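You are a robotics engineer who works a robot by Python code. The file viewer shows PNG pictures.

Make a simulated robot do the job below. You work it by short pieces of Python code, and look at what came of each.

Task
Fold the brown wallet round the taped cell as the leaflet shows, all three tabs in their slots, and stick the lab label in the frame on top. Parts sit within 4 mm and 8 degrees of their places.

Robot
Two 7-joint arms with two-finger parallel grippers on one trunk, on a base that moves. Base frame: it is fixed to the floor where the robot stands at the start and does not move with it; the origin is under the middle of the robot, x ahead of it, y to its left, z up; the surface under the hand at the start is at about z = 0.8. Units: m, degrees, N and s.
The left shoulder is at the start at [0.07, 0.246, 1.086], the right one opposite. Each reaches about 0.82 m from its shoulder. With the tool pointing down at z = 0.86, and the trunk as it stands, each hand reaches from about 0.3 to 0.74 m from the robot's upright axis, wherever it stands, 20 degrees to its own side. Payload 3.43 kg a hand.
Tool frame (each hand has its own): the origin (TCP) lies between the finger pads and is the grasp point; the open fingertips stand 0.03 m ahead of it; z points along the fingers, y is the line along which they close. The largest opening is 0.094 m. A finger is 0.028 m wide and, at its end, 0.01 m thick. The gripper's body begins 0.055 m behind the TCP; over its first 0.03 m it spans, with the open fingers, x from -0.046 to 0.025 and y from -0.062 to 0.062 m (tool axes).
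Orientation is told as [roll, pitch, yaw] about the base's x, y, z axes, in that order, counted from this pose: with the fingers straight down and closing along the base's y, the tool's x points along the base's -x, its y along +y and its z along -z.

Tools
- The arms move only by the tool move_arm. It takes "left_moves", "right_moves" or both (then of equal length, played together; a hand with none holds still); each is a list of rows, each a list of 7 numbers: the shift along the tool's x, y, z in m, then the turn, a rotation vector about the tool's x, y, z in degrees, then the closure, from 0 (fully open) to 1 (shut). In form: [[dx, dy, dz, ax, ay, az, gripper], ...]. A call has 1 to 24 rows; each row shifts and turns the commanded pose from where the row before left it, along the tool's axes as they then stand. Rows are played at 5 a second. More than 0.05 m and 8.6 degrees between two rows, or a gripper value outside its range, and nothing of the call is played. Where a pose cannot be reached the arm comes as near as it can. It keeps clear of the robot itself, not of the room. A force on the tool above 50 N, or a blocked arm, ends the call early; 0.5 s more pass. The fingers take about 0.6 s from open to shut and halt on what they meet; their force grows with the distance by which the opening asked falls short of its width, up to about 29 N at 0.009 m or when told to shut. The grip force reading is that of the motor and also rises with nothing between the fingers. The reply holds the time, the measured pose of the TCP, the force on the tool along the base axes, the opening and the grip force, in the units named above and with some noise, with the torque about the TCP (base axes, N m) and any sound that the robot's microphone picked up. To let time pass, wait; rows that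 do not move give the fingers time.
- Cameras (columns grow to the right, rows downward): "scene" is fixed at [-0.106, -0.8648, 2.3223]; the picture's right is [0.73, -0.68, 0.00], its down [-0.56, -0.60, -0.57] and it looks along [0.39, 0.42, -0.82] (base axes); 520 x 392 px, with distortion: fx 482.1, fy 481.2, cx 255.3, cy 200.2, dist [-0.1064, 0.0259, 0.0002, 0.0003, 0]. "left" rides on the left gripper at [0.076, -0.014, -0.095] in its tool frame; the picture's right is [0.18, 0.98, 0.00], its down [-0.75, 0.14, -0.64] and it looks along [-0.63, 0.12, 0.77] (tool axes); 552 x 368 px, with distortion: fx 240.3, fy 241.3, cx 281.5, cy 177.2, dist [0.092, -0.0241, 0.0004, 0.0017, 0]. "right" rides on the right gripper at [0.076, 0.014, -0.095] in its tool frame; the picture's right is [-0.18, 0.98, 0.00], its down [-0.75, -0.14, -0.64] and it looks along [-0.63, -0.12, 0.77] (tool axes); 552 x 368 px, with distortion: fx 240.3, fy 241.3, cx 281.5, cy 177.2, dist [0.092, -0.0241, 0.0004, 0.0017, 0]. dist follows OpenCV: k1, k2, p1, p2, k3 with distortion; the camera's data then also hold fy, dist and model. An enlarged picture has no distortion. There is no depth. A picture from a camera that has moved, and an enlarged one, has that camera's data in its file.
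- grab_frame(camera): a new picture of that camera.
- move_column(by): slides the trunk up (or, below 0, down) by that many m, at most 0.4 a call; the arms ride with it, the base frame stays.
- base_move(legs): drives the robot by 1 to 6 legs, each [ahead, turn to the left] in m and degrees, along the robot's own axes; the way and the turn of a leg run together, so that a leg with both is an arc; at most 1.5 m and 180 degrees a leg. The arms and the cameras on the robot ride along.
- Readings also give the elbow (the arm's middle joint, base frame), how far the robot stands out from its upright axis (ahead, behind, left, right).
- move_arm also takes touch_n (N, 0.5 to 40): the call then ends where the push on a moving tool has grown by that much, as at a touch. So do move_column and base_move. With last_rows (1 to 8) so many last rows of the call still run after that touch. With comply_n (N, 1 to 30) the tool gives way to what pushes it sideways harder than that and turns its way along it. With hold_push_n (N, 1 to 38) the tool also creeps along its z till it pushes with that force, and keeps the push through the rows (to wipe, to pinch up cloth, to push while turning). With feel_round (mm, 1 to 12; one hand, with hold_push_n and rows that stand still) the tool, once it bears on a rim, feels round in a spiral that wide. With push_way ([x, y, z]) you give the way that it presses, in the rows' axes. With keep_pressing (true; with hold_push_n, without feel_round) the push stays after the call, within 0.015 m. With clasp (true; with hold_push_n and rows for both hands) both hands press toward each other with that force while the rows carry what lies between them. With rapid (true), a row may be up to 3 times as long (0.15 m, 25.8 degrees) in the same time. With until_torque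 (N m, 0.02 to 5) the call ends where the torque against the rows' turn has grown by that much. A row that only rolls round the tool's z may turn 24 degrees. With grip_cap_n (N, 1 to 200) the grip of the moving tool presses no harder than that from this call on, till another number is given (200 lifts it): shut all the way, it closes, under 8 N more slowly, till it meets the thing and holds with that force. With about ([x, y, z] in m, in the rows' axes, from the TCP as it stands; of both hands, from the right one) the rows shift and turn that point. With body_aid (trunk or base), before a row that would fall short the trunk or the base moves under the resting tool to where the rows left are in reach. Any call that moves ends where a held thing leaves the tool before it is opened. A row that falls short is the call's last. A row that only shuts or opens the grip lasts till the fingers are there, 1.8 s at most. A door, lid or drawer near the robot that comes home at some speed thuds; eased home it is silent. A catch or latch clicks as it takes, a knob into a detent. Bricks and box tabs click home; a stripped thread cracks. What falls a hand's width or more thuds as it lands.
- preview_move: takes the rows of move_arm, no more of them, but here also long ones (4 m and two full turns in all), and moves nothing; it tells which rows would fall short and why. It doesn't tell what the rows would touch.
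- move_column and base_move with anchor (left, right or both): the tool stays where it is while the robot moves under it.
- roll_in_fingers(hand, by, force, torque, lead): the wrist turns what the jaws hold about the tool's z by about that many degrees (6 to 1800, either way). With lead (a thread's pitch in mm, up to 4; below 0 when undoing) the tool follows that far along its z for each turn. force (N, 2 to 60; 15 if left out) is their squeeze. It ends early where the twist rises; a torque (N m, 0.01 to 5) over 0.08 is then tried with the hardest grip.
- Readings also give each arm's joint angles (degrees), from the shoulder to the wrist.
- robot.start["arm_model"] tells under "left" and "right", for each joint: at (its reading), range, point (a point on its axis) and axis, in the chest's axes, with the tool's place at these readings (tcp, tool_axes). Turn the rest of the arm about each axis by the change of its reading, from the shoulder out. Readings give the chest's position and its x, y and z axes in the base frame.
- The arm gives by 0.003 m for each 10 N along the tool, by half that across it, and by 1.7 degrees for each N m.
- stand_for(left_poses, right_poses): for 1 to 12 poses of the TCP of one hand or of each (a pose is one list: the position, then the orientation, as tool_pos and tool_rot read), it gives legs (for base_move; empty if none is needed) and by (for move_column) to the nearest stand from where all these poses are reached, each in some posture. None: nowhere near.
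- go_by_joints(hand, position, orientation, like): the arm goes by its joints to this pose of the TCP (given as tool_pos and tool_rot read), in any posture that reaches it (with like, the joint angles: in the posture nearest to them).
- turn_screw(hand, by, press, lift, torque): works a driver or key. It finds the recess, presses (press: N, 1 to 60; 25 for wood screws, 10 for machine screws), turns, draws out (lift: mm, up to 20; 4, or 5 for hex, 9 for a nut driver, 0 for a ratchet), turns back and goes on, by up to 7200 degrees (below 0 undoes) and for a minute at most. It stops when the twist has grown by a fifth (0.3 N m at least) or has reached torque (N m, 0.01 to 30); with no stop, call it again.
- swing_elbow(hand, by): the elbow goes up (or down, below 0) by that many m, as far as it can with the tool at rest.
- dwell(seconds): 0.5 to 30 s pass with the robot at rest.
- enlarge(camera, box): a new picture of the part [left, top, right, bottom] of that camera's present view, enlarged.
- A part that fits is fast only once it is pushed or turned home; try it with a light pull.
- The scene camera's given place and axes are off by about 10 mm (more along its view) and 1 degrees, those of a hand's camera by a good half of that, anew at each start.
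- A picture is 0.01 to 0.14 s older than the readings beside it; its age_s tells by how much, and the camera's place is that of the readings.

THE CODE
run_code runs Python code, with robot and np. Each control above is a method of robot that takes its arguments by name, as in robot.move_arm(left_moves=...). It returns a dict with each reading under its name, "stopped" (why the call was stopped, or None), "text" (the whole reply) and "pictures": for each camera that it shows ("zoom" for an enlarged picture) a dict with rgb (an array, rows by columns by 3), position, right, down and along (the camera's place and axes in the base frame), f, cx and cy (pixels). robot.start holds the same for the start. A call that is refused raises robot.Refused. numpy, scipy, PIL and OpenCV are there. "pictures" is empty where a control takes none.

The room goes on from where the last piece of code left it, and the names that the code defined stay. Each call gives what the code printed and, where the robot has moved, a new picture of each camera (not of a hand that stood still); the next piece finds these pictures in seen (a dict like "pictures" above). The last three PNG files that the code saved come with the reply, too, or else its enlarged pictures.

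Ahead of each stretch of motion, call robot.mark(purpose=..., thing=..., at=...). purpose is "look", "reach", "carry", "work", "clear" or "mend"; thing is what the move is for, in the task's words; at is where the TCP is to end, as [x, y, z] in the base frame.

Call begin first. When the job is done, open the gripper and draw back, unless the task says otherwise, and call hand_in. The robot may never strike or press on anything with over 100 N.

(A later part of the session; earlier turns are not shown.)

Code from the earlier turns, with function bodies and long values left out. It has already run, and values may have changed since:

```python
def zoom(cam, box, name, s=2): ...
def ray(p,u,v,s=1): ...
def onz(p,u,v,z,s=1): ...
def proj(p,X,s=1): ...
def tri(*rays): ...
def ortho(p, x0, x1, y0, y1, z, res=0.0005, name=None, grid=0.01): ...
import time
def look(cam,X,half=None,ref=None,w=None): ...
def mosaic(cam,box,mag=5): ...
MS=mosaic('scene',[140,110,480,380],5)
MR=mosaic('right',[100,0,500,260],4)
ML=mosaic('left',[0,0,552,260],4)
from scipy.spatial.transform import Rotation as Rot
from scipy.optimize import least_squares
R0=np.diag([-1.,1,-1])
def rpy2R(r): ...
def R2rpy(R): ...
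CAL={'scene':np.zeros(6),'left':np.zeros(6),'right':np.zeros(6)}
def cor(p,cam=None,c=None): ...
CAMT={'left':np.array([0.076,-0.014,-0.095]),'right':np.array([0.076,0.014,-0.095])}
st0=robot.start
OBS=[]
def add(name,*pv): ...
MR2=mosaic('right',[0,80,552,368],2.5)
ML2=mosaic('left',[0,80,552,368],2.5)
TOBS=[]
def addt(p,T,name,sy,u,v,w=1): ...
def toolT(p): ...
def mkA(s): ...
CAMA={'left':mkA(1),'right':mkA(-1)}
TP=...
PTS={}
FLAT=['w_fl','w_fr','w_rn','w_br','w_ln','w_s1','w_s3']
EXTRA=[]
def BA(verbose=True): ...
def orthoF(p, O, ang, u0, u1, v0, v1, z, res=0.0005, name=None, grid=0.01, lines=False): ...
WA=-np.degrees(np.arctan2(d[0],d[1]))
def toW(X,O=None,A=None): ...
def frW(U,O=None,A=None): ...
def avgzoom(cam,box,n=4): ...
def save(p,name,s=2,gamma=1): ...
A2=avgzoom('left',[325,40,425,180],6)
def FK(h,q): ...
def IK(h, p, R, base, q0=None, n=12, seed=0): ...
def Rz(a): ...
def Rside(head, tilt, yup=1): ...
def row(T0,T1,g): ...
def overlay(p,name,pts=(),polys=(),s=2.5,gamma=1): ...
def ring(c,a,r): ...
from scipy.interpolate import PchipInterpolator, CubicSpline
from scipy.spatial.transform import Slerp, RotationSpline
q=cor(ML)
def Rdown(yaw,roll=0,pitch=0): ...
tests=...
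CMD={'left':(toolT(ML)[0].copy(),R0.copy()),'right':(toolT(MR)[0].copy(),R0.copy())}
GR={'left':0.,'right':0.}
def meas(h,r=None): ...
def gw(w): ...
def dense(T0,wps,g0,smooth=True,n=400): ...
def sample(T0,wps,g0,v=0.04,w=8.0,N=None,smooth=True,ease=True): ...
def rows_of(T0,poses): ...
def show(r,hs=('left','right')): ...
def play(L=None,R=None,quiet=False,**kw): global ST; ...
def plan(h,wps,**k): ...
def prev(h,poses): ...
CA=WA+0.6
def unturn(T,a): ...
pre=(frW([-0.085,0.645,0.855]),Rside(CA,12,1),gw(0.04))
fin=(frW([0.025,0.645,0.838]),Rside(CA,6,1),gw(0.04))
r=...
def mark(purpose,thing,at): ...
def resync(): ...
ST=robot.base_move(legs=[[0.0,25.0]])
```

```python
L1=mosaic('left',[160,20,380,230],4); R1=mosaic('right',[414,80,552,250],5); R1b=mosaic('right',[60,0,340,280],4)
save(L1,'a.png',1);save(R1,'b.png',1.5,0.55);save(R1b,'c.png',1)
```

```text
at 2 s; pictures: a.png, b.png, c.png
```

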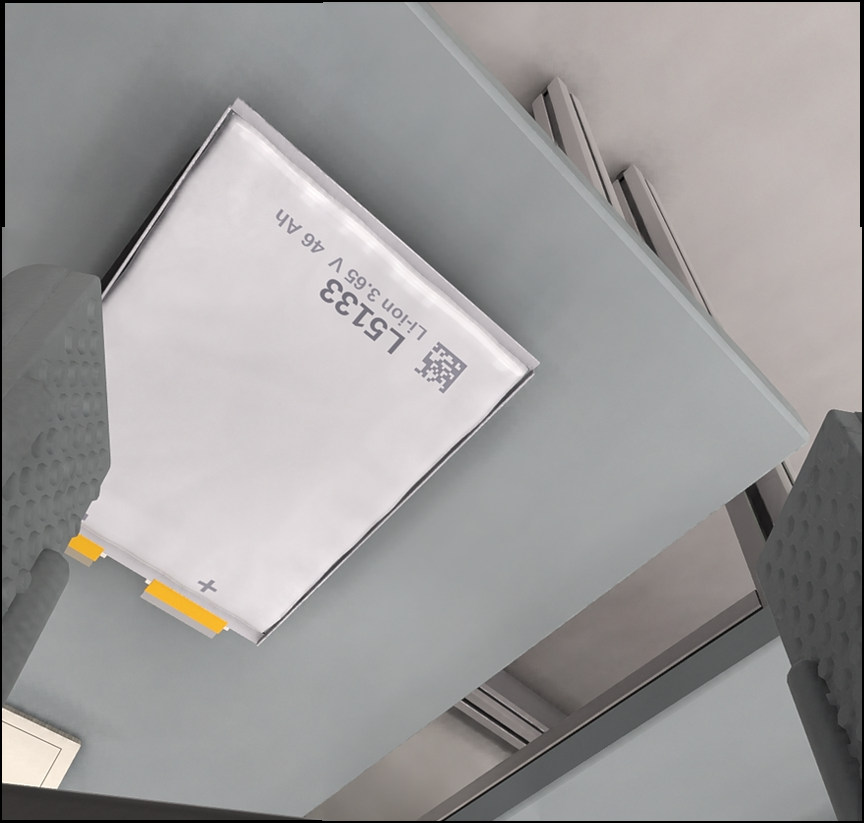

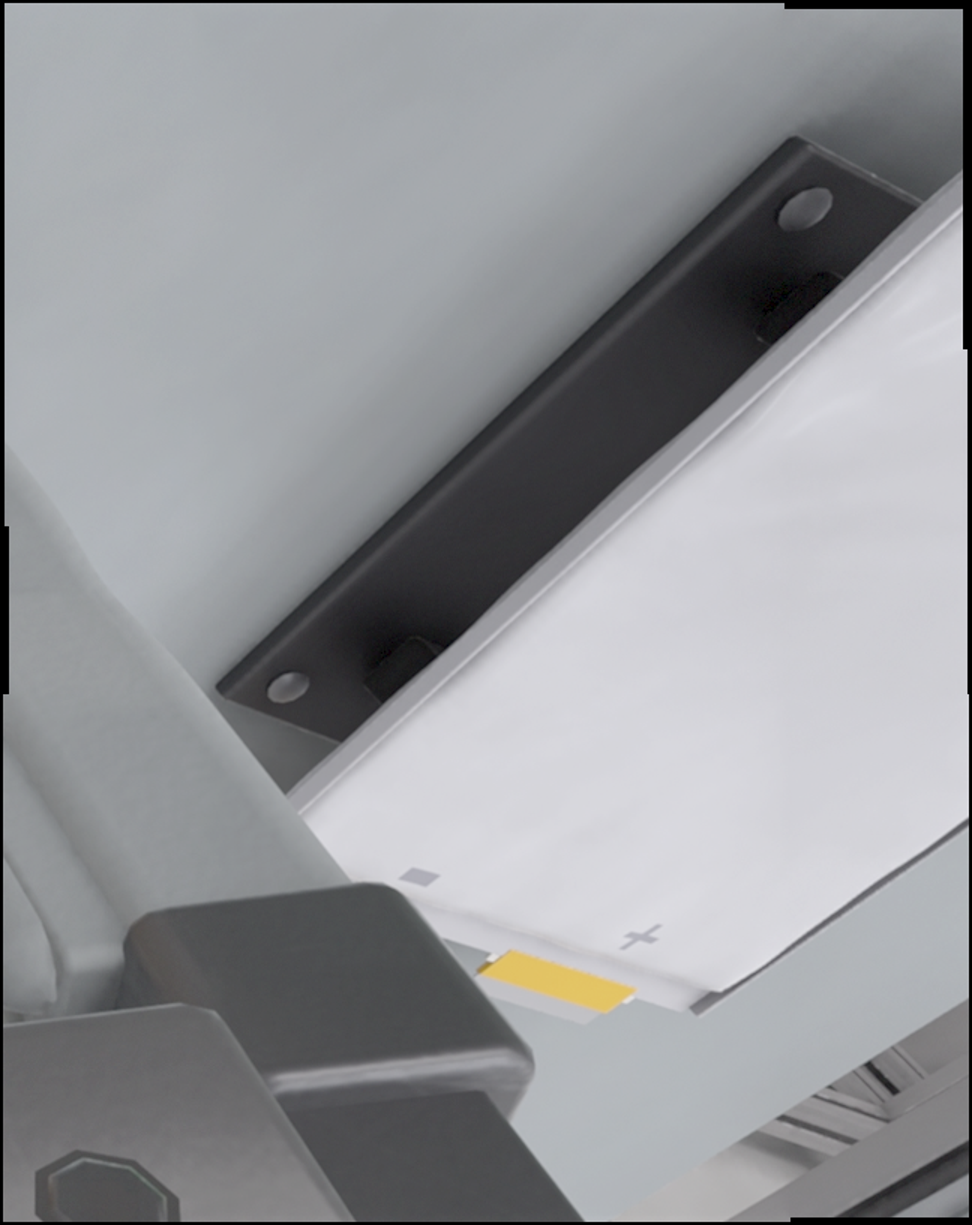

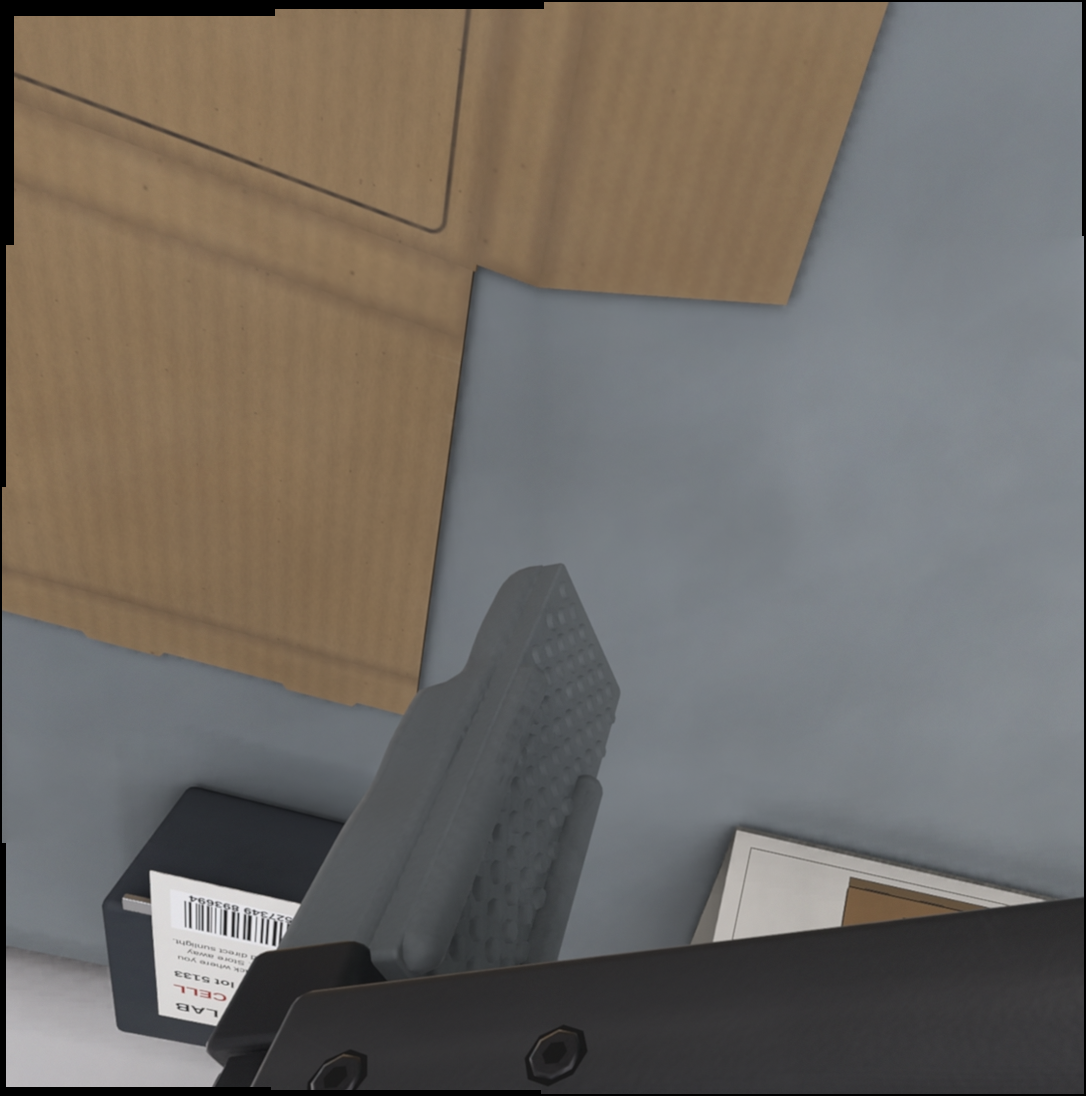

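```python
EP=1; DR={0:np.zeros(3),1:np.zeros(3)}; DSD={1:np.array([0.003,0.003,0.02])}
def Dof(d): return Rot.from_euler('z',d[2]).as_matrix(),np.array([d[0],d[1],0.])
for m in (MS,MR,ML,MR2,ML2,A2): m['ep']=0
for m in (L1,R1,R1b): m['ep']=1
def cor(p,cam=None,c=None,D=None):
    cam=cam or p['cam']; D=D or DR
    c=CAL[cam] if c is None else c
    A=np.stack([p['right'],p['down'],p['along']],1)
    q=dict(p); pos=np.array(p['position'])+A@c[:3]
    B=A@Rot.from_rotvec(c[3:]).as_matrix()
    if cam!='scene':
        Rd,td=Dof(D[p.get('ep',EP)]); pos=Rd@pos+td; B=Rd@B
    q['position']=pos; q['right'],q['down'],q['along']=B.T
    return q
def toolRaw(p):
    h=p['cam']; A=np.stack([p['right'],p['down'],p['along']],1)
    R=Rot.from_matrix(A@CAMA[h].T).as_matrix()
    return (np.array(p['position'])-R@CAMT[h],R,p.get('ep',EP))
def drift(T,D=None):
    Rd,td=Dof((D or DR)[T[2] if len(T)>2 else 0]); return (Rd@T[0]+td,Rd@T[1])
def toolT(p): return drift(toolRaw(p))
def meas(h,r=None):
    r=r or ST; return drift((np.array(r[h+'_tool_pos']),rpy2R(r[h+'_tool_rot']),EP))
_mosaic=mosaic; _avgzoom=avgzoom
def mosaic(*a,**k):
    m=_mosaic(*a,**k); m['ep']=EP; return m
def avgzoom(*a,**k):
    m=_avgzoom(*a,**k); m['ep']=EP; return m
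def BA(verbose=True,only=None):
    from collections import Counter
    cnt=Counter(o[1] for o in OBS)
    names=sorted(n for n in cnt if cnt[n]>1); tn=sorted(TP); eps=sorted(DSD)
    obs=[o for o in OBS if cnt[o[1]]>1]
    for n in names:
        if n not in PTS:
            o=[o for o in OBS if o[1]==n][-1]; PTS[n]=onz(cor(o[0]),o[2],o[3],0.82)
    cams=['scene','left','right']
    x0=np.concatenate([CAL[c] for c in cams]+[PTS[n] for n in names]+[TP[n] for n in tn]+[DR[e] for e in eps])
    def unpack(x):
        C={c:x[6*i:6*i+6] for i,c in enumerate(cams)}
        Q={n:x[18+3*i:21+3*i] for i,n in enumerate(names)}
        k=18+3*len(names)
        T={n:x[k+3*i:k+3+3*i] for i,n in enumerate(tn)}
        k+=3*len(tn); D={e:x[k+3*i:k+3+3*i] for i,e in enumerate(eps)}; D[0]=np.zeros(3)
        return C,Q,T,D
    groups={}
    for o in obs: groups.setdefault(id(o[0]),[]).append(o)
    def res(x,lab=False):
        C,Q,T,D=unpack(x); r=[];L=[];cache={}
        def cp(p):
            if id(p) not in cache: cache[id(p)]=cor(p,c=C[p['cam']],D=D)
            return cache[id(p)]
        for g in groups.values():
            p=g[0][0]; e=(proj(cp(p),np.array([Q[o[1]] for o in g]))-[o[2:4] for o in g])*p.get('w',1)
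            r+=list(e);L+=[(p['cam'],p.get('ep'),o[1]) for o in g]
        for p,TT,n,sy,u,v,w in TOBS:
            TT=drift(TT,D)
            r.append(w*(proj(cp(p),TT[0]+TT[1]@(T[n]*[1,sy,1]))[0]-[u,v]));L.append((p['cam'],n,sy))
        for c in cams:
            s=1 if c=='scene' else 0.6
            r.append(C[c]/(s*np.array([0.01,0.01,0.03,0.025,0.025,0.025])));L.append(c)
        for e in eps: r.append(D[e]/DSD[e]);L.append(('ep',e))
        r.append(np.array([(T['tipn'][0]+T['tipf'][0])/0.0003,(T['tipn'][1]-T['tipf'][1])/0.0002,(T['tipn'][2]-T['tipf'][2])/0.0005,(T['tipn'][1]-0.0475)/0.001,(T['tipn'][2]-0.0298)/0.0007,(T['tipn'][0]-0.0125)/0.002]));L.append('tips')
        zs=np.array([Q[n][2] for n in FLAT]); r.append((zs-zs.mean())/0.0003);L.append('flat')
        r.append(np.array([(Q['leaf_r'][2]-Q['leaf_l'][2])/0.001,(Q['leaf_r'][2]-zs.mean()-0.001)/0.002,(Q['p_nr'][2]-Q['p_fr'][2])/0.001,(Q['p_nr'][2]-zs.mean()-0.002)/0.003,(Q['c_nr'][2]-Q['c_nl'][2])/0.0005,(zs.mean()-0.802)/0.01]));L.append('lev')
        for f in EXTRA: r.append(np.atleast_1d(f(Q,T)));L.append('extra')
        if lab: return list(zip(L,r))
        return np.concatenate(r)
    s=least_squares(res,x0,x_scale=0.01,loss='soft_l1',f_scale=1.5,max_nfev=25,ftol=1e-4)
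    old=Dof(DR[EP])
    C,Q,T,D=unpack(s.x); CAL.update(C);PTS.update(Q);TP.update(T);DR.update(D)
    new=Dof(DR[EP])
    for h in CMD: CMD[h]=(new[0]@old[0].T@(CMD[h][0]-old[1])+new[1],new[0]@old[0].T@CMD[h][1])
    sd=np.sqrt(np.diag(np.linalg.pinv(s.jac.T@s.jac))); Cs,Qs,Ts,Ds=unpack(sd)
    if verbose:
        for l,r in res(s.x,True):
            if np.abs(r).max()>1.8: print('res',l,r.round(1))
        for c in cams: print(c,(C[c][:3]*1000).round(1),np.degrees(C[c][3:]).round(2),'sd',(Cs[c][:3]*1000).round(1),np.degrees(Cs[c][3:]).round(2))
        for e in eps: print('drift',e,(D[e][:2]*1000).round(1),np.degrees(D[e][2]).round(2))
        for n in names:
            if only is None or n.startswith(only): print(n,toW(Q[n]),(Qs[n]*1000).round(1))
        print(TP)
def sc(u,v,s): return ((u+0.5)/s-0.5,(v+0.5)/s-0.5)
add('c_nr',(L1,238,97)); add('c_nl',(L1,539.5,364)); add('leaf_l',(L1,80.5,743))
add('c_plus',(L1,207,586),(R1,*sc(641,937,1.5))); add('c_tabLo',(L1,210,637),(R1,*sc(586,1025,1.5)))
add('c_yLi',(L1,154,579),(R1,*sc(512,950,1.5))); add('c_yLo',(L1,227,622),(R1,*sc(636,991,1.5)))
add('p_bolt',(R1,*sc(805,208,1.5))); add('p_bolt2',(R1,*sc(288,687,1.5)),(ML,1300.5,555))
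add('p_nr',(R1,*sc(801,139,1.5))); add('p_fr',(R1,*sc(219,693,1.5)))
add('lf_tb',(R1b,787,304.5)); add('w_bl',(R1b,476.5,265),(ML,275.5,225.5)); add('leaf_r',(R1b,736,830)); add('tab2l',(R1b,160,656))
add('lab_nr',(R1b,149,870),(MS,1146.5,496)); add('lab_fr',(R1b,159.5,1015),(MS,1259,421))
FLAT+=['w_bl','lf_tb','lf_tf','lf_wf','rf_tb','rf_tf','rf_wf']
EXTRA.append(lambda Q,T:[(Q['p_bolt'][2]-Q['p_bolt2'][2])/0.0003,(Q['c_yLi'][2]-Q['c_yLo'][2])/0.0003])
t=time.time();BA();print(time.time()-t)
for uv in ((822,272),(757,325),(420,636),(365,682)): print('rail',toW(onz(cor(R1),*uv,PTS['p_nr'][2],1.5)))
for uv in ((405,2),(423,2),(803,445),(808,432)): print('edge',toW(onz(cor(L1),*uv,0.8)))
```

```text
res ('scene', 0, 'w_fl') [-0.6 -2.1]
res ('scene', 0, 'w_s1') [-2.3 -0.9]
res ('scene', 0, 'p_fr') [-1.8  1.5]
res ('scene', 0, 'c_tab') [-0.4 -3.3]
res ('scene', 0, 'tab2l') [ 0.1 -2.4]
res ('scene', 0, 'lab_nr') [17.9  1.2]
res ('scene', 0, 'lab_fr') [22.6  1.4]
res ('right', 0, 'lf_tb') [0.4 2.4]
res ('left', 1, 'leaf_l') [-2.7  1.1]
res ('right', 1, 'lab_fr') [-2.6  0.6]
scene [ 2.5  6.  -6.1] [ 1.88 -0.92  0.62] sd [4.7 4.9 3.4] [0.17 0.16 0.1 ]
left [-0.4  2.7 17.5] [ 0.09  0.99 -0.24] sd [0.2 0.8 2.5] [0.18 0.11 0.07]
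right [-3.3 -2.6 -7. ] [0.73 0.38 0.36] sd [0.2 0.8 2.8] [0.19 0.1  0.07]
drift 1 [ 1.1 -1.3] 0.02
c_fr [0.2225 0.5723 0.8347] [3.6 2.4 5.2]
c_nl [0.0111 0.7243 0.8262] [1.5 1.5 2.8]
c_nr [0.0144 0.5729 0.8263] [1.5 1.  2.8]
c_plus [0.2042 0.6873 0.8325] [2.  1.7 3.1]
c_tab [0.2362 0.5927 0.8315] [3.5 2.5 5.1]
c_tabLo [0.2351 0.7086 0.829 ] [2.1 1.9 3.2]
c_yLi [0.2213 0.6668 0.8289] [2.  1.7 3.1]
c_yLo [0.2208 0.7093 0.8289] [2.  1.8 3.1]
lab_fr [0.5815 0.0394 0.8598] [34.2 14.7 18.4]
lab_nr [0.4608 0.0422 0.8591] [8.4 4.1 6.1]
leaf_l [0.3929 0.7091 0.7978] [3.1 2.3 3.5]
leaf_r [0.4091 0.2865 0.7989] [2.8 1.1 3.3]
lf_tb [0.1514 0.2245 0.7978] [2.  0.6 3.1]
lf_tf [0.0424 0.223  0.7979] [1.8 0.7 3.1]
lf_wf [0.0174 0.1434 0.7979] [1.7 0.6 3.1]
lid_r [ 0.3893 -0.1189  0.7974] [3.  1.1 3.6]
p_bolt [0.0571 0.5778 0.8052] [1.7 1.3 3.3]
p_bolt2 [0.1867 0.5756 0.8052] [2.1 1.4 3.3]
p_fr [0.1961 0.5664 0.8009] [2.2 1.4 3.3]
p_nr [0.0477 0.5684 0.8012] [1.7 1.3 3.3]
rf_tb [ 0.151  -0.2202  0.7979] [2.2 1.2 3.1]
rf_tf [ 0.0433 -0.2203  0.7979] [1.9 1.1 3.1]
rf_wf [ 0.0179 -0.1405  0.7978] [1.8 0.8 3.1]
tab2l [0.3957 0.0175 0.7958] [2.8 1.2 3.3]
w_bl [0.1775 0.1251 0.7978] [2.1 0.8 3.1]
w_br [ 0.1764 -0.1192  0.7978] [2.2 0.9 3.1]
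w_fl [0.001  0.1216 0.7979] [1.7 0.5 3.1]
w_fr [ 0.0016 -0.1197  0.7979] [1.8 0.7 3.1]
w_ln [0.0173 0.1221 0.7978] [1.7 0.5 3.1]
w_rn [ 0.018  -0.1199  0.7978] [1.8 0.7 3.1]
w_s1 [0.017  0.0981 0.7979] [1.7 0.5 3.1]
w_s3 [ 0.0174 -0.0957  0.7979] [1.8 0.7 3.1]
{'tipn': array([0.0132, 0.0463, 0.0295]), 'tipf': array([-0.0132,  0.0463,  0.0294]), 'so': array([ 0.023 ,  0.0385, -0.061 ]), 'si': array([ 0.0227,  0.0213, -0.0608])}
3.8177576065063477
rail [0.0655 0.5983 0.8012]
rail [0.0787 0.5969 0.8012]
rail [0.1651 0.5973 0.8012]
rail [0.1803 0.5962 0.8012]
edge [-0.0447  0.5984  0.8   ]
edge [-0.0492  0.6031  0.8   ]
edge [-0.0396  0.8576  0.8   ]
edge [-0.0454  0.8533  0.8   ]
at 2 s; pictures: none, as the robot has not moved
```

```python
def retri(n): PTS[n]=tri(*[ray(cor(o[0]),o[2],o[3]) for o in OBS if o[1]==n])[0]
retri('lab_nr');retri('lab_fr')
CA=WA+1.0
pre=(frW([-0.065,0.648,0.850]),Rside(CA,12,1),gw(0.034))
ps=plan('right',[(frW([-0.05,0.58,0.90]),Slerp([0,1],Rot.from_matrix([CMD['right'][1],pre[1]]))(0.85).as_matrix(),gw(0.04)),pre])
r=prev('right',ps)
if 'every row' in r['text']:
    mark('reach','taped cell',frW([0.028,0.649,0.835])); play(R=ps)
```

```text
19 rows: right hand would fall short: row 5, 6, 7, 8, 9, 10, 11, 12, 13, 14, 15, 16, 17, 18, 19 (row 5: the arm would meet the robot's body; short by 0.01 m and 3.0 degrees; another posture of the arm reaches the last pose; with body_aid the robot looks for a place from which the rows are in reach)
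at 2 s; pictures: scene
```

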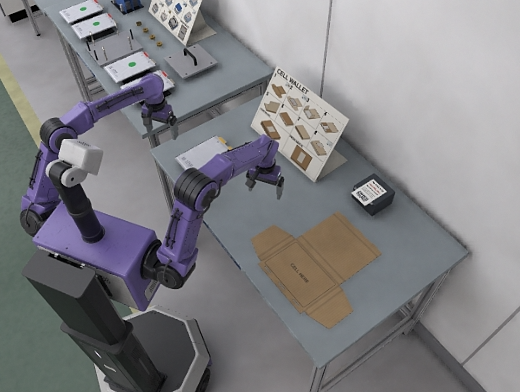

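```python
def Rmix(A,B,s): return Slerp([0,1],Rot.from_matrix([A,B]))(s).as_matrix()
c=CMD['right']
opts={'straight':[pre],
 'low':[(frW([0.04,0.40,0.935]),Rmix(c[1],pre[1],0.42),gw(0.06)),(frW([-0.055,0.58,0.875]),Rmix(c[1],pre[1],0.85),gw(0.04)),pre],
 'low2':[(frW([0.06,0.36,0.93]),Rmix(c[1],pre[1],0.35),gw(0.06)),(frW([-0.055,0.57,0.87]),Rmix(c[1],pre[1],0.85),gw(0.04)),pre]}
for k,o in opts.items():
    print(k); prev('right',plan('right',o))
```

```text
straight
19 rows: every row is in reach
low
19 rows: every row is in reach
low2
19 rows: every row is in reach
at 2 s; pictures: scene
```

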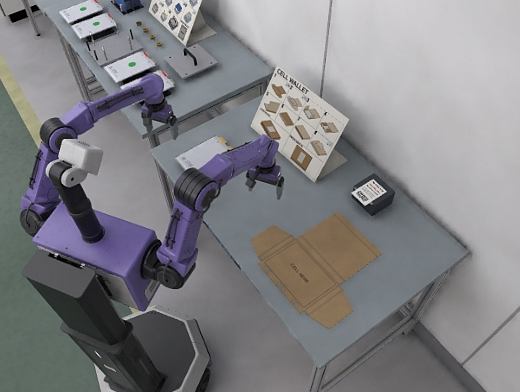

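```python
import itertools
def boxpts(x,y,z,n=3): return np.array(list(itertools.product(np.linspace(*x,n),np.linspace(*y,n),np.linspace(*z,n))))
def hull(h,w):
    d={}
    for s,nm in ((1,'f+'),(-1,'f-')):
        d[nm]=np.vstack([boxpts((-0.014,0.014),(s*w/2,s*(w/2+0.01)),(0.005,0.03)),boxpts((-0.014,0.014),(s*w/2,s*(w/2+0.015)),(-0.06,0.005))])
    d['body']=boxpts((-0.025,0.025),(-0.047,0.047),(-0.1,-0.055),4)
    d['motor']=boxpts((-0.046,-0.025),(-0.03,0.03),(-0.11,-0.055))
    cp=CAMT[h]+CAMA[h]@CAL[h][:3]
    d['cam']=cp+boxpts((-0.016,0.016),(-0.016,0.016),(-0.03,0.002))@CAMA[h].T
    sp=boxpts((-1,1),(-1,1),(-1,1),4); d['wrist']=sp/np.linalg.norm(sp,axis=1)[:,None]*0.05+[0,0,-0.19]
    return d
def boxdist(Pn,b):
    lo=np.array(b[0]);hi=np.array(b[1]); d=np.maximum(lo-Pn,Pn-hi)
    return np.linalg.norm(np.maximum(d,0),axis=1)+np.minimum(d.max(1),0)
BOX={'table':([-0.07,-0.31,0.77],[0.66,0.86,0.80]),'cell':([0.011,0.571,0.82],[0.237,0.727,0.838]),'leaflet':([0.39,0.28,0.8],[0.6,0.71,1.1]),'disp':([0.47,0.02,0.8],[0.6,0.145,0.87])}
def clear(h,poses,boxes=None):
    for bn,b in (boxes or BOX).items():
        best={}
        for i,p in enumerate(poses):
            for k,pts in hull(h,0.094*(1-p[2])).items():
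                d=boxdist(toW(p[0]+pts@p[1].T),b).min()
                if k not in best or d<best[k][0]: best[k]=(round(float(d)*1000,1),i) if False else (d,i)
        print(bn,{k:(round(float(v[0])*1000,1),v[1]) for k,v in best.items() if v[0]<0.04})
def mutual(L,R):
    from scipy.spatial.distance import cdist
    best=(9,)
    for i,(a,b) in enumerate(zip(L,R)):
        ha=hull('left',0.094*(1-a[2]));hb=hull('right',0.094*(1-b[2]))
        for ka,pa in ha.items():
            for kb,pb in hb.items():
                d=cdist(a[0]+pa@a[1].T,b[0]+pb@b[1].T).min()
                if d<best[0]: best=(round(float(d),4),i,ka,kb)
    print('hands apart',best)
ps=plan('right',[pre]); clear('right',ps); mutual([CMD['left']+(0,)]*len(ps),ps)
mark('reach','taped cell',frW([0.028,0.649,0.835])); r=play(R=ps)
```

```text
table {'f-': (17.4, 18)}
cell {'f-': (25.2, 14)}
leaflet {}
disp {}
hands apart (0.1162, 11, 'f-', 'body')
t 6.8 stopped: None base [0.0013, -0.0041, 25.3] chest z 1.0864
  right W [-0.0644  0.6464  0.8497] err mm [ 0.5 -1.6 -0.3] deg [ 0.   0.2 -0.3] F(W) [ 0.7 -0.4  0. ] M(W) [ 0.02  0.01 -0.02] w 0.0344 g 0.0 q [90, -24, 53, 65, -5, 130, -8] elb [0.34 0.04 1.07]
  > right joints allow a turn about the tool's z of: [220.0, -160.0]
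at 7 s; pictures: scene, right
```

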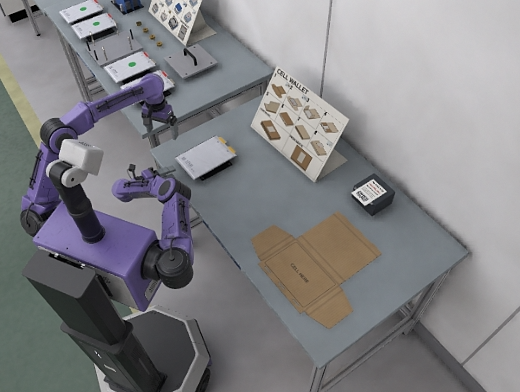

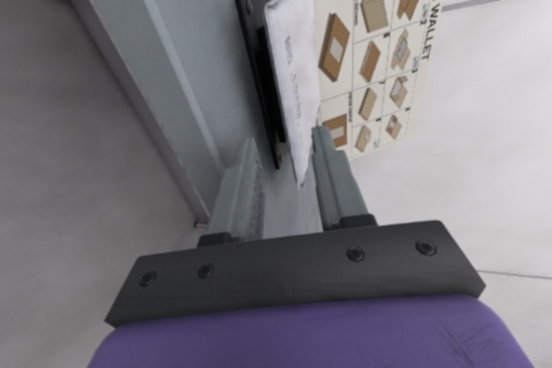

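```python
R2=mosaic('right',[170,0,380,240],5); save(R2,'a.png',1,0.8)
S2=mosaic('scene',[110,125,250,215],6); save(S2,'b.png',1)
print(toW(toolT(R2)[0]),R2rpy(toolT(R2)[1]))
```

```text
[-0.0644  0.6475  0.8489] [ 77.7217  -0.2085 -96.1371]
at 7 s; pictures: a.png, b.png
```

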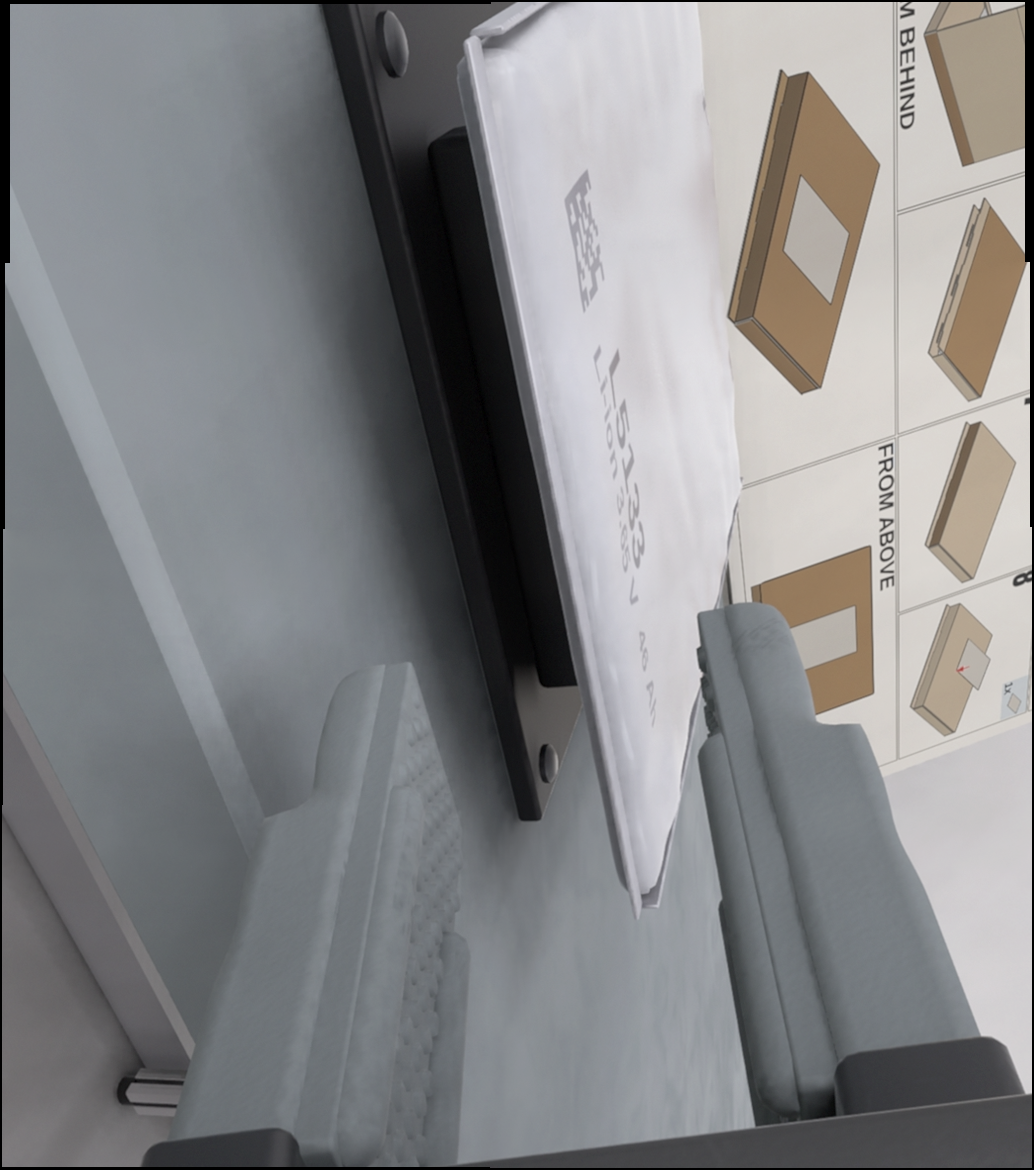

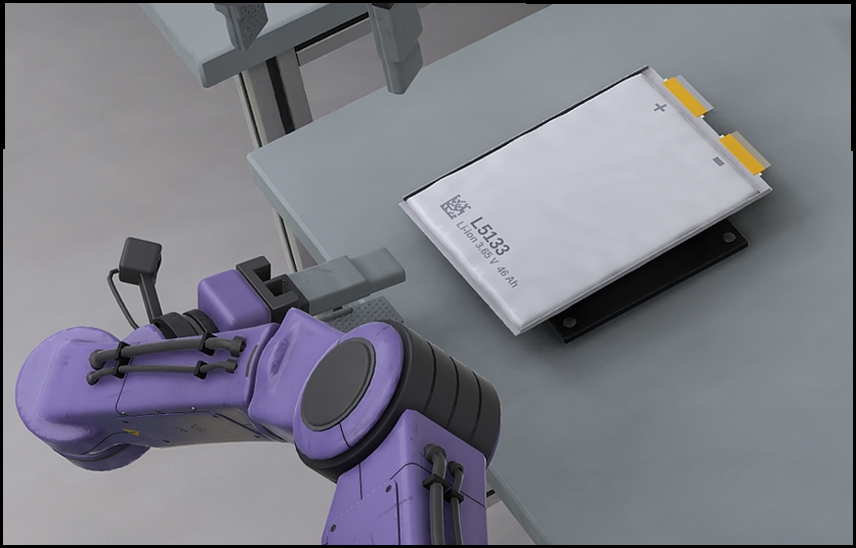

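```python
R2['w']=0.5
add('c_nl',(R2,469,39),(S2,399,204.5)); add('c_nr',(R2,638,918),(S2,516,335)); add('p_bolt',(R2,547,764),(S2,569,322.5)); add('p_nr',(R2,536,820))
add('c_plus',(S2,660,108)); add('c_yLi',(S2,696,117)); add('c_yLo',(S2,662,83)); add('p_bolt2',(S2,728.5,237.5)); add('c_minus',(S2,718.5,161.5),(R1,*sc(419,877,1.5)))
add('c_qr',(R2,565,203),(L1,467,364),(S2,440,204.5),(ML,1775,352))
add('leaf_a',(R2,728,318),(MS,669,166))
OBS[:]=[o for o in OBS if not o[1].startswith(('lab_','leaf_a'))]
EXTRA.append(lambda Q,T:[(Q['c_yLi'][2]-Q['c_nl'][2])/0.0007,(Q['c_plus'][2]-Q['c_qr'][2])/0.0007])
BA(only=('c_','p_','w_f','w_b'))
q=cor(R2)
def onu(p,u,v,uu,s=1):
    o,d=ray(p,u,v,s); o=toW(o); d=Rz(-WA)@d; return o+d*(uu-o[0])/d[0]
def onv(p,u,v,vv,s=1):
    o,d=ray(p,u,v,s); o=toW(o); d=Rz(-WA)@d; return o+d*(vv-o[1])/d[1]
zt=onu(q,520,820,toW(PTS['p_nr'])[0]); print('plate foot',zt)
print('cell low edge',onu(q,458,70,toW(PTS['c_nl'])[0]+0.007),onu(q,622,880,toW(PTS['c_nr'])[0]+0.007))
for uv in ((429,147),(540,684)): print('rail',toW(onz(q,*uv,PTS['p_nr'][2])))
for uv in ((10,185),(265,810),(5,288),(252,860)): print('edge',toW(onz(q,*uv,zt[2])))
T=toolT(R2)
def intool(p,T,u,v,ax,val,s=1):
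    o,d=ray(p,u,v,s); o=T[1].T@(o-T[0]); d=T[1].T@d; return o+d*(val-o[ax])/d[ax]
for uv in ((698,613),(722,607),(750,603),(772,606),(790,630),(816,722),(862,726),(905,855),(980,1035),(712,735),(700,750)): print(uv,(intool(q,T,*uv,0,0.0135)*1000).round(1))
```

```text
res ('scene', 0, 'w_fl') [-0.6 -2. ]
res ('scene', 0, 'w_s1') [-2.3 -0.8]
res ('scene', 0, 'c_nr') [-2.2  0.1]
res ('scene', 0, 'c_nl') [ 0.2 -1.8]
res ('scene', 0, 'p_nr') [0.4 1.9]
res ('scene', 0, 'c_tab') [ 0.3 -3. ]
scene [-1.5 -0.3 -5.6] [ 1.69 -0.79  0.77] sd [3.5 3.9 2.8] [0.12 0.11 0.07]
left [ 0.3  3.6 13.9] [ 0.16  0.52 -0.08] sd [0.2 0.5 0.5] [0.1  0.07 0.05]
right [ -3.1  -1.9 -10.9] [0.7  0.15 0.4 ] sd [0.2 0.6 0.6] [0.11 0.07 0.06]
drift 1 [ 0.4 -0.2] -0.24
c_fr [0.2228 0.5697 0.836 ] [2.3 1.7 3.5]
c_minus [0.2072 0.6115 0.838 ] [1.4 2.3 2. ]
c_nl [0.0114 0.7184 0.833 ] [0.7 0.7 0.3]
c_nr [0.0132 0.5687 0.833 ] [0.5 0.6 0.4]
c_plus [0.204  0.6804 0.8371] [0.8 0.9 0.6]
c_qr [0.0311 0.6952 0.8372] [0.6 0.7 0.3]
c_tab [0.2364 0.5899 0.833 ] [2.6 2.  3.8]
c_tabLo [0.2349 0.7013 0.8337] [0.9 1.1 0.8]
c_yLi [0.2209 0.66   0.8334] [0.8 0.9 0.6]
c_yLo [0.2206 0.7022 0.8334] [0.8 1.  0.6]
p_bolt [0.0571 0.5764 0.8064] [0.6 0.6 0.5]
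p_bolt2 [0.1872 0.5734 0.8065] [0.7 0.7 0.6]
p_fr [0.1963 0.5636 0.8028] [0.8 0.9 0.9]
p_nr [0.0477 0.5666 0.8032] [0.6 0.6 0.5]
w_bl [0.1739 0.1217 0.8022] [0.6 0.6 0.7]
w_br [ 0.1737 -0.1202  0.8022] [0.8 0.7 0.7]
w_fl [-0.0006  0.1204  0.8023] [0.4 0.5 0.7]
w_fr [-0.0007 -0.1201  0.8024] [0.5 0.5 0.7]
{'tipn': array([0.0135, 0.0475, 0.0292]), 'tipf': array([-0.0135,  0.0475,  0.0292]), 'so': array([ 0.0238,  0.0393, -0.0638]), 'si': array([ 0.0239,  0.0215, -0.0638])}
plate foot [0.0477 0.5672 0.7998]
cell low edge [0.0184 0.7149 0.8288] [0.0202 0.5726 0.8293]
rail [0.0765 0.6992 0.8032]
rail [0.0728 0.5881 0.8032]
edge [-0.0428  0.7183  0.7998]
edge [-0.0437  0.6413  0.7998]
edge [-0.0502  0.7108  0.7998]
edge [-0.0508  0.6383  0.7998]
(698, 613) [13.5 18.  29.3]
(722, 607) [13.5 20.9 29.7]
(750, 603) [13.5 24.3 29.5]
(772, 606) [13.5 26.7 27.9]
(790, 630) [13.5 27.8 21.6]
(816, 722) [13.5 27.4  2.2]
(862, 726) [13.5 31.7  0.2]
(905, 855) [ 13.5  31.2 -20.3]
(980, 1035) [ 13.5  31.7 -41.6]
(712, 735) [13.5 16.8  2.9]
(700, 750) [13.5 15.3  0.6]
at 7 s; pictures: none, as the robot has not moved
```

```python
CA=WA+0.69
BOX['table']=([-0.047,-0.31,0.77],[0.66,0.86,0.80]);BOX['cell']=([0.016,0.571,0.8285],[0.237,0.72,0.838]);BOX['plate']=([0.047,0.565,0.80],[0.197,0.72,0.8035])
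Rg=Rside(CA,5.5,1)
ps=plan('right',[(frW([-0.03,0.6435,0.8479]),Rg,gw(0.052)),(frW([0.029,0.6438,0.8479]),Rg,gw(0.052))],v=0.014)
clear('right',ps); r=prev('right',ps)
if 'every row' in r['text']:
    mark('reach','taped cell',ps[-1][0]); r=play(R=ps)
    R3=mosaic('right',[150,60,400,260],3); save(R3,'a.png',1.3,0.7); print(toW(toolT(R3)[0]))
```

```text
table {'f-': (6.6, 3), 'body': (6.4, 6), 'motor': (23.3, 6)}
cell {'f+': (32.9, 4), 'f-': (7.0, 6)}
leaflet {}
disp {}
plate {'f-': (5.7, 7)}
9 rows: every row is in reach
t 9.0 stopped: None base [0.0013, -0.0041, 25.3] chest z 1.0867
  right W [0.0296 0.6441 0.8467] err mm [ 0.7  0.2 -1.2] deg [ 0.  0. -0.] F(W) [-0.3  0.5 -0.2] M(W) [0.02 0.   0.  ] w 0.0524 g 0.0 q [84, -16, 53, 57, -14, 120, -7] elb [0.36 0.02 1.04]
  > right joints allow a turn about the tool's z of: [200.0, -170.0]
[0.03   0.6437 0.846 ]
at 9 s; pictures: scene, right, a.png
```

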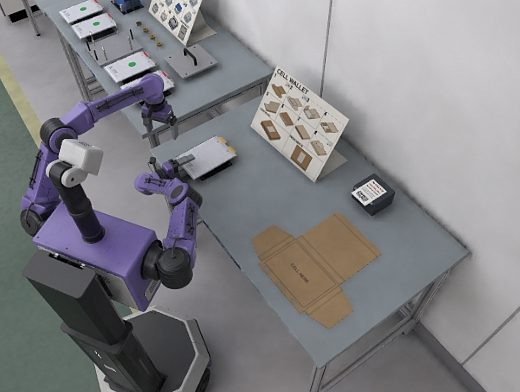

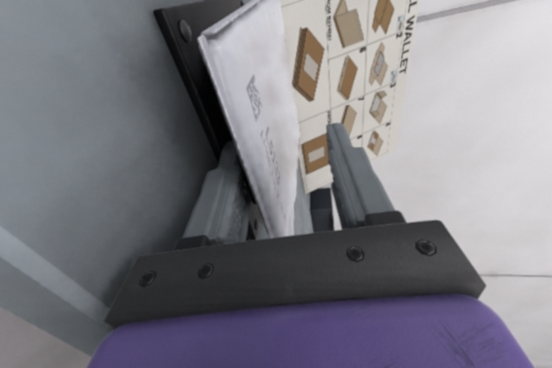

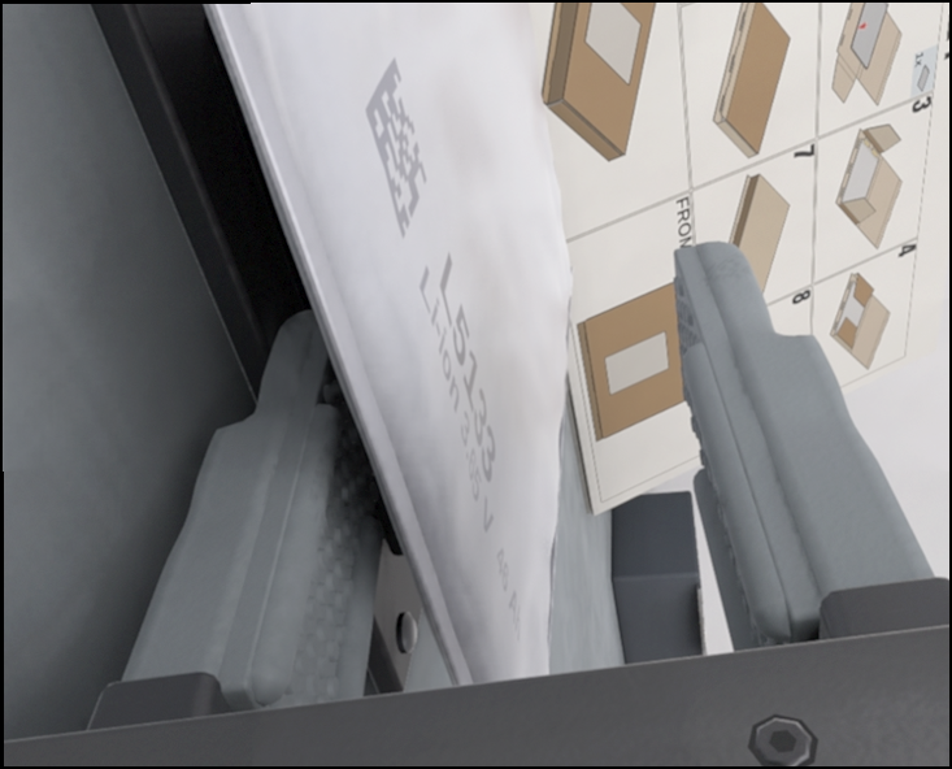

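```python
p0=CMD['right'][0]
ws=[0.042,0.032,0.022,0.013,0.005,0,0,0]
ps=[(p0+[0,0,0.002*min(1,(i+1)/4)],Rg,gw(w)) for i,w in enumerate(ws)]
r=play(R=ps)
if 0.004<r['right_gripper_width']<0.016:
    mark('carry','taped cell',frW([0.095,-0.10,0.85]))
    ps=plan('right',[(p0+[0,0,0.022],Rside(CA,-1,1),1)],v=0.006,w=2)
    r=play(R=ps)
    S3=mosaic('scene',[150,125,250,200],6); save(S3,'b.png',1.5)
    R3=mosaic('right',[150,0,400,260],3); save(R3,'a.png',1.3,0.7); print(toW(toolT(R3)[0]))
```

```text
t 12.6 stopped: None base [0.0013, -0.0041, 25.3] chest z 1.0856
  right W [0.0305 0.642  0.8497] err mm [ 1.2 -2.  -0.2] deg [0.1 0.3 0.1] F(W) [ 1.3  0.7 -0.8] M(W) [0.06 0.16 0.05] w 0.0155 g 29.2 q [84, -16, 53, 58, -14, 120, -7] elb [0.37 0.02 1.04]
  > right joints allow a turn about the tool's z of: [200.0, -170.0]
t 14.0 stopped: None base [0.0013, -0.0041, 25.3] chest z 1.0856
  right W [0.029  0.6438 0.8699] err mm [-0. -0.  0.] deg [-0.3  0.2  0.1] F(W) [-0.1 -0.  -7.5] M(W) [-0.02  0.61  0.01] w 0.0163 g 28.4 q [86, -18, 49, 57, -16, 124, -8] elb [0.36 0.02 1.05]
  > right joints allow a turn about the tool's z of: [200.0, -170.0]
[0.0282 0.6458 0.8689]
at 14 s; pictures: scene, right, b.png, a.png
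```

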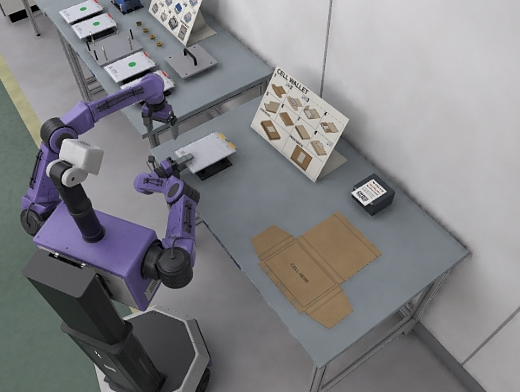

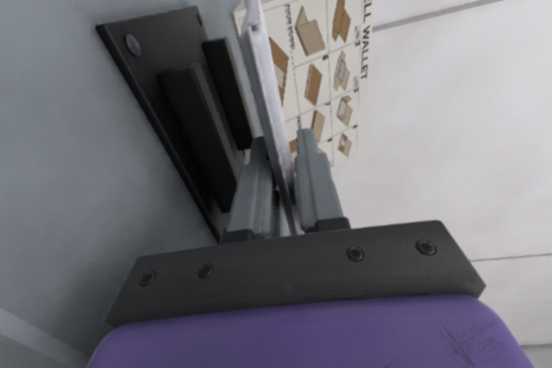

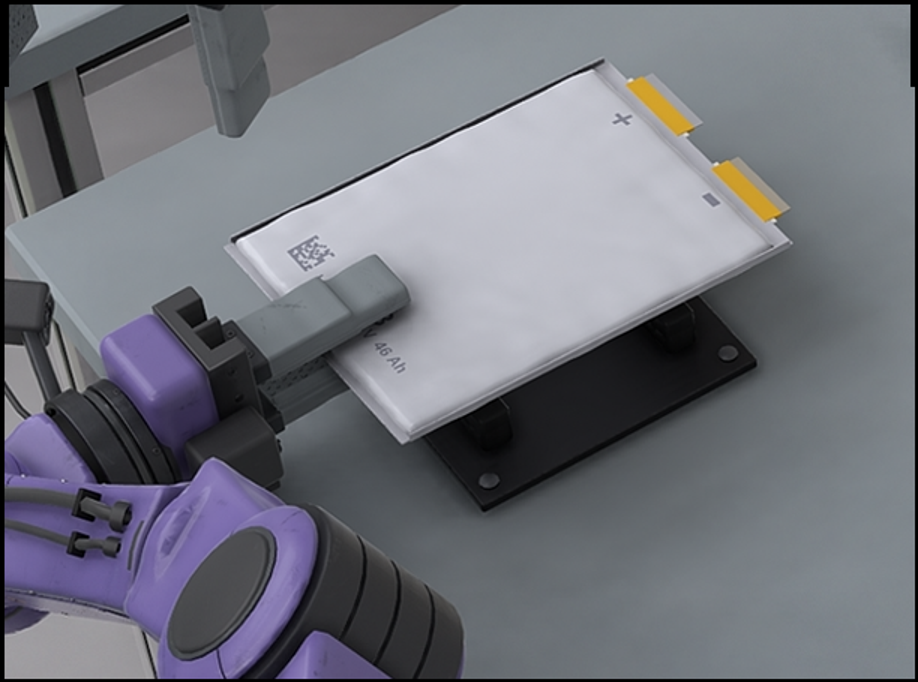

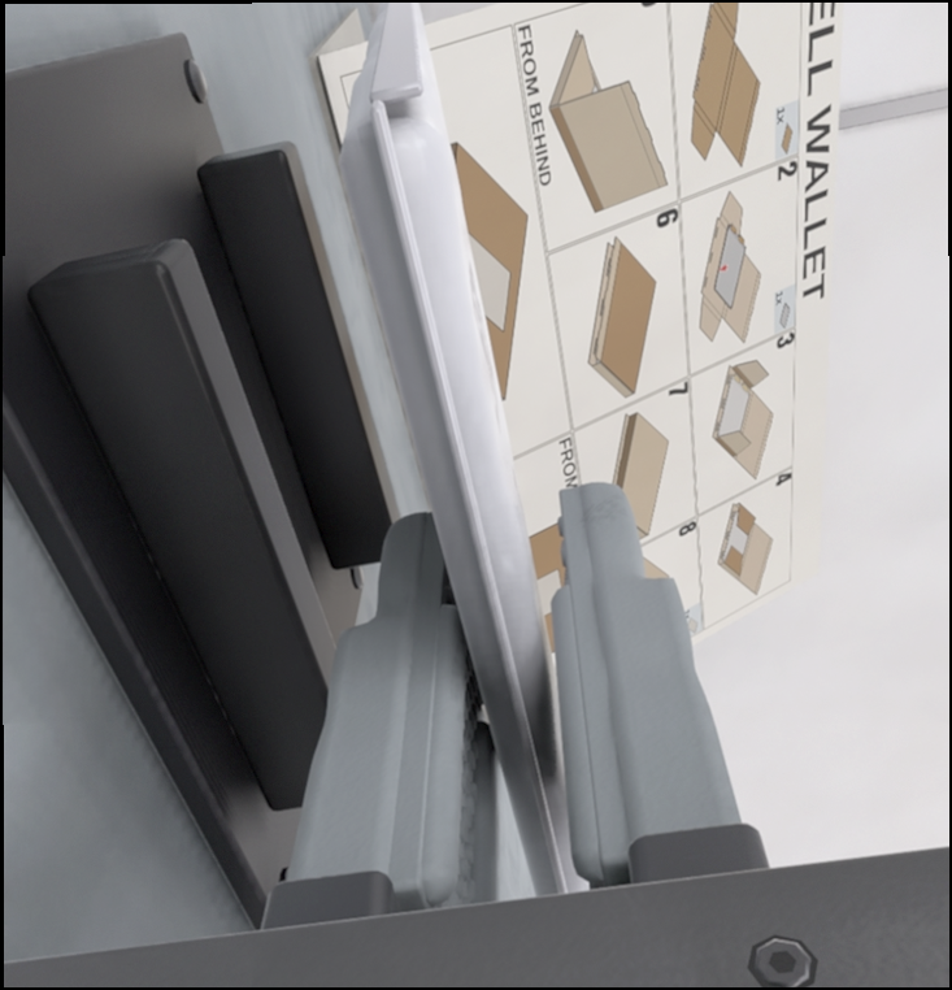

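```python
CO=frW([0.116,0.6448,0.833]); CR=Rz(CA)
CM={n:CR.T@(PTS[n]-CO) for n in PTS if n.startswith('c_')}
for n in CM: print(n,CM[n])
def fitpose(model,obs,T0,prior=None):
    def f(x):
        R=Rot.from_rotvec(x[3:]).as_matrix()@T0[1]; t=T0[0]+x[:3]
        r=[(proj(cor(p),t+R@model[n])[0]-[u,v])*p.get('w',1) for p,n,u,v in obs]
        if prior is not None: r.append(x/np.array(prior))
        return np.concatenate(r)
    s=least_squares(f,np.zeros(6),x_scale=0.01,loss='soft_l1')
    print('res',s.fun.round(1))
    return (T0[0]+s.x[:3],Rot.from_rotvec(s.x[3:]).as_matrix()@T0[1])
def wpose(T): return toW(T[0]),Rot.from_matrix(Rz(-WA)@T[1]).as_euler('xyz',degrees=True).round(2)
R3['w']=0.4
o=[(S3,n,*sc(u,v,1.5)) for n,u,v in (('c_nl',223,247),('c_nr',402,444),('c_plus',622,119.5),('c_minus',711,199.5),('c_yLi',678,134.5),('c_yLo',625,83),('c_qr',287,252))]+[(R3,'c_nl',*sc(376,104,1.3))]
TC=fitpose(CM,o,(CO+[0,0,0.035],CR)); print(wpose(TC))
TH=CMD['right']; INH=(TH[1].T@(TC[0]-TH[0]),TH[1].T@TC[1]); print(INH)
def asnow(T,bw):
    # pose T as it would have to be commanded now, if the base stood at bw (wallet frame u,v,heading)
    b=frW([bw[0],bw[1],0]); a=bw[2]+WA; x,y,hh=ST['robot x, y, heading']
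    Rr=Rz(hh-a); return (Rr@(T[0]-b)+[x,y,0],Rr@T[1])+tuple(T[2:])
def after(T,bw):
    b=frW([bw[0],bw[1],0]); a=bw[2]+WA; x,y,hh=ST['robot x, y, heading']
    Rr=Rz(a-hh); return (Rr@(T[0]-[x,y,0])+b,Rr@T[1])+tuple(T[2:])
for bw in ((-0.33,0.08,-10),(-0.35,0.04,0)):
    s=after(CMD['right'],bw); print(bw,'hand then at',toW(s[0]),'left',toW(after(CMD['left'],bw)[0]))
    e=(frW([0.095,-0.09,0.875]),Rside(WA+90,3,1),1)
    prev('right',plan('right',[asnow(e,bw)],w=6))
print(toW([0,0,0]),ST['stands out'])
```

```text
c_fr [ 0.1059 -0.0764  0.003 ]
c_nl [-0.1037  0.0749 -0.    ]
c_nr [-0.1037 -0.0748  0.    ]
c_tab [ 0.1198 -0.0563 -0.    ]
c_plus [0.0884 0.0345 0.0041]
c_tabLo [0.1196 0.0551 0.0007]
c_yLi [0.1051 0.014  0.0004]
c_yLo [0.1053 0.0562 0.0004]
c_minus [ 0.0908 -0.0343  0.005 ]
c_qr [-0.0843  0.0514  0.0042]
res [ 0.3 -1.2 -0.   0.  -0.1 -0.8  0.   0.3 -1.   0.1  0.4  0.3 -0.3 -0.8
 -0.3  0.5]
(array([0.1183, 0.6466, 0.8624]), array([0.2 , 3.53, 0.81]))
(array([ 0.0017, -0.0091,  0.0892]), array([[ 0.0021,  1.    , -0.0034],
       [-0.0789,  0.0035,  0.9969],
       [ 0.9969, -0.0018,  0.0789]]))
(-0.33, 0.08, -10) hand then at [ 0.2868 -0.003   0.8699] left [0.2122 0.0327 1.1245]
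24 rows: every row is in reach
(-0.35, 0.04, 0) hand then at [0.2718 0.0654 0.8699] left [0.1922 0.0876 1.1245]
23 rows: every row is in reach
[-0.486   0.2957  0.    ] [0.654, 0.272, 0.309, 0.315]
at 14 s; pictures: scene
```

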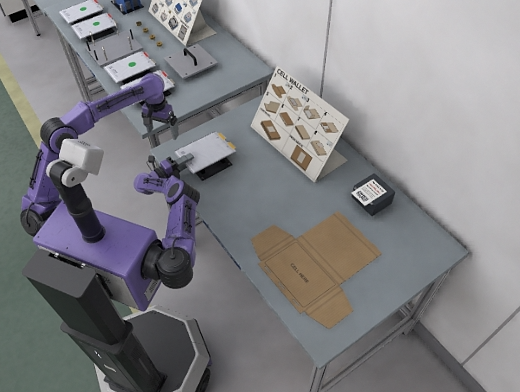

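```python
BW=(-0.32,0.04,-15)
e=asnow((frW([0.095,-0.09,0.905]),Rside(WA+90,0,1),1),BW)
c=CMD['right']
mid=(c[0]*0.8+e[0]*0.2+[0,0,0.02],Rmix(c[1],e[1],0.2),1)
ps=plan('right',[mid,e],w=6.3); clear('right',ps,{'table':BOX['table']}); r=prev('right',ps)
if 'every row' in r['text']:
    mark('carry','taped cell',frW([0.095,-0.09,0.85])); r=play(R=ps)
```

```text
table {'body': (24.3, 0)}
24 rows: every row is in reach
t 19.8 stopped: None base [0.0013, -0.0041, 25.3] chest z 1.0863
  right W [-0.1054  0.5059  0.9039] err mm [ 0.9 -1.6 -1.1] deg [-0.2 -0.3  0.2] F(W) [ 1.3 -0.5 -6.1] M(W) [-0.41 -0.42 -0.01] w 0.0163 g 29.5 q [115, 19, 22, 99, -147, 87, 93] elb [ 0.44 -0.15  1.18]
  > right joints allow a turn about the tool's z of: [110.0, -280.0]
at 20 s; pictures: scene, right
```

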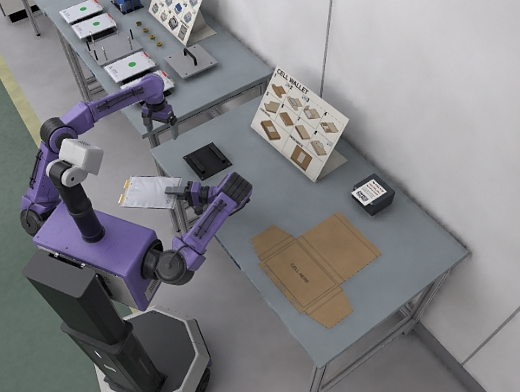

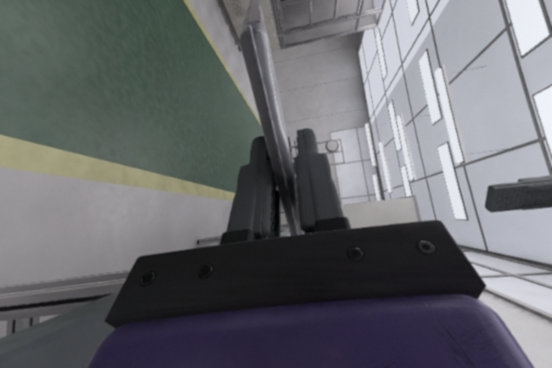

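```python
R4=mosaic('right',[150,0,400,260],3)
a=np.hstack([R3['rgb'][:420,200:520],R4['rgb'][:420,200:520]]); save({'rgb':a},'a.png',1.5,0.7)
S4=mosaic('scene',[30,160,260,392],3); save(S4,'b.png',1.2)
```

```text
at 20 s; pictures: a.png, b.png
```

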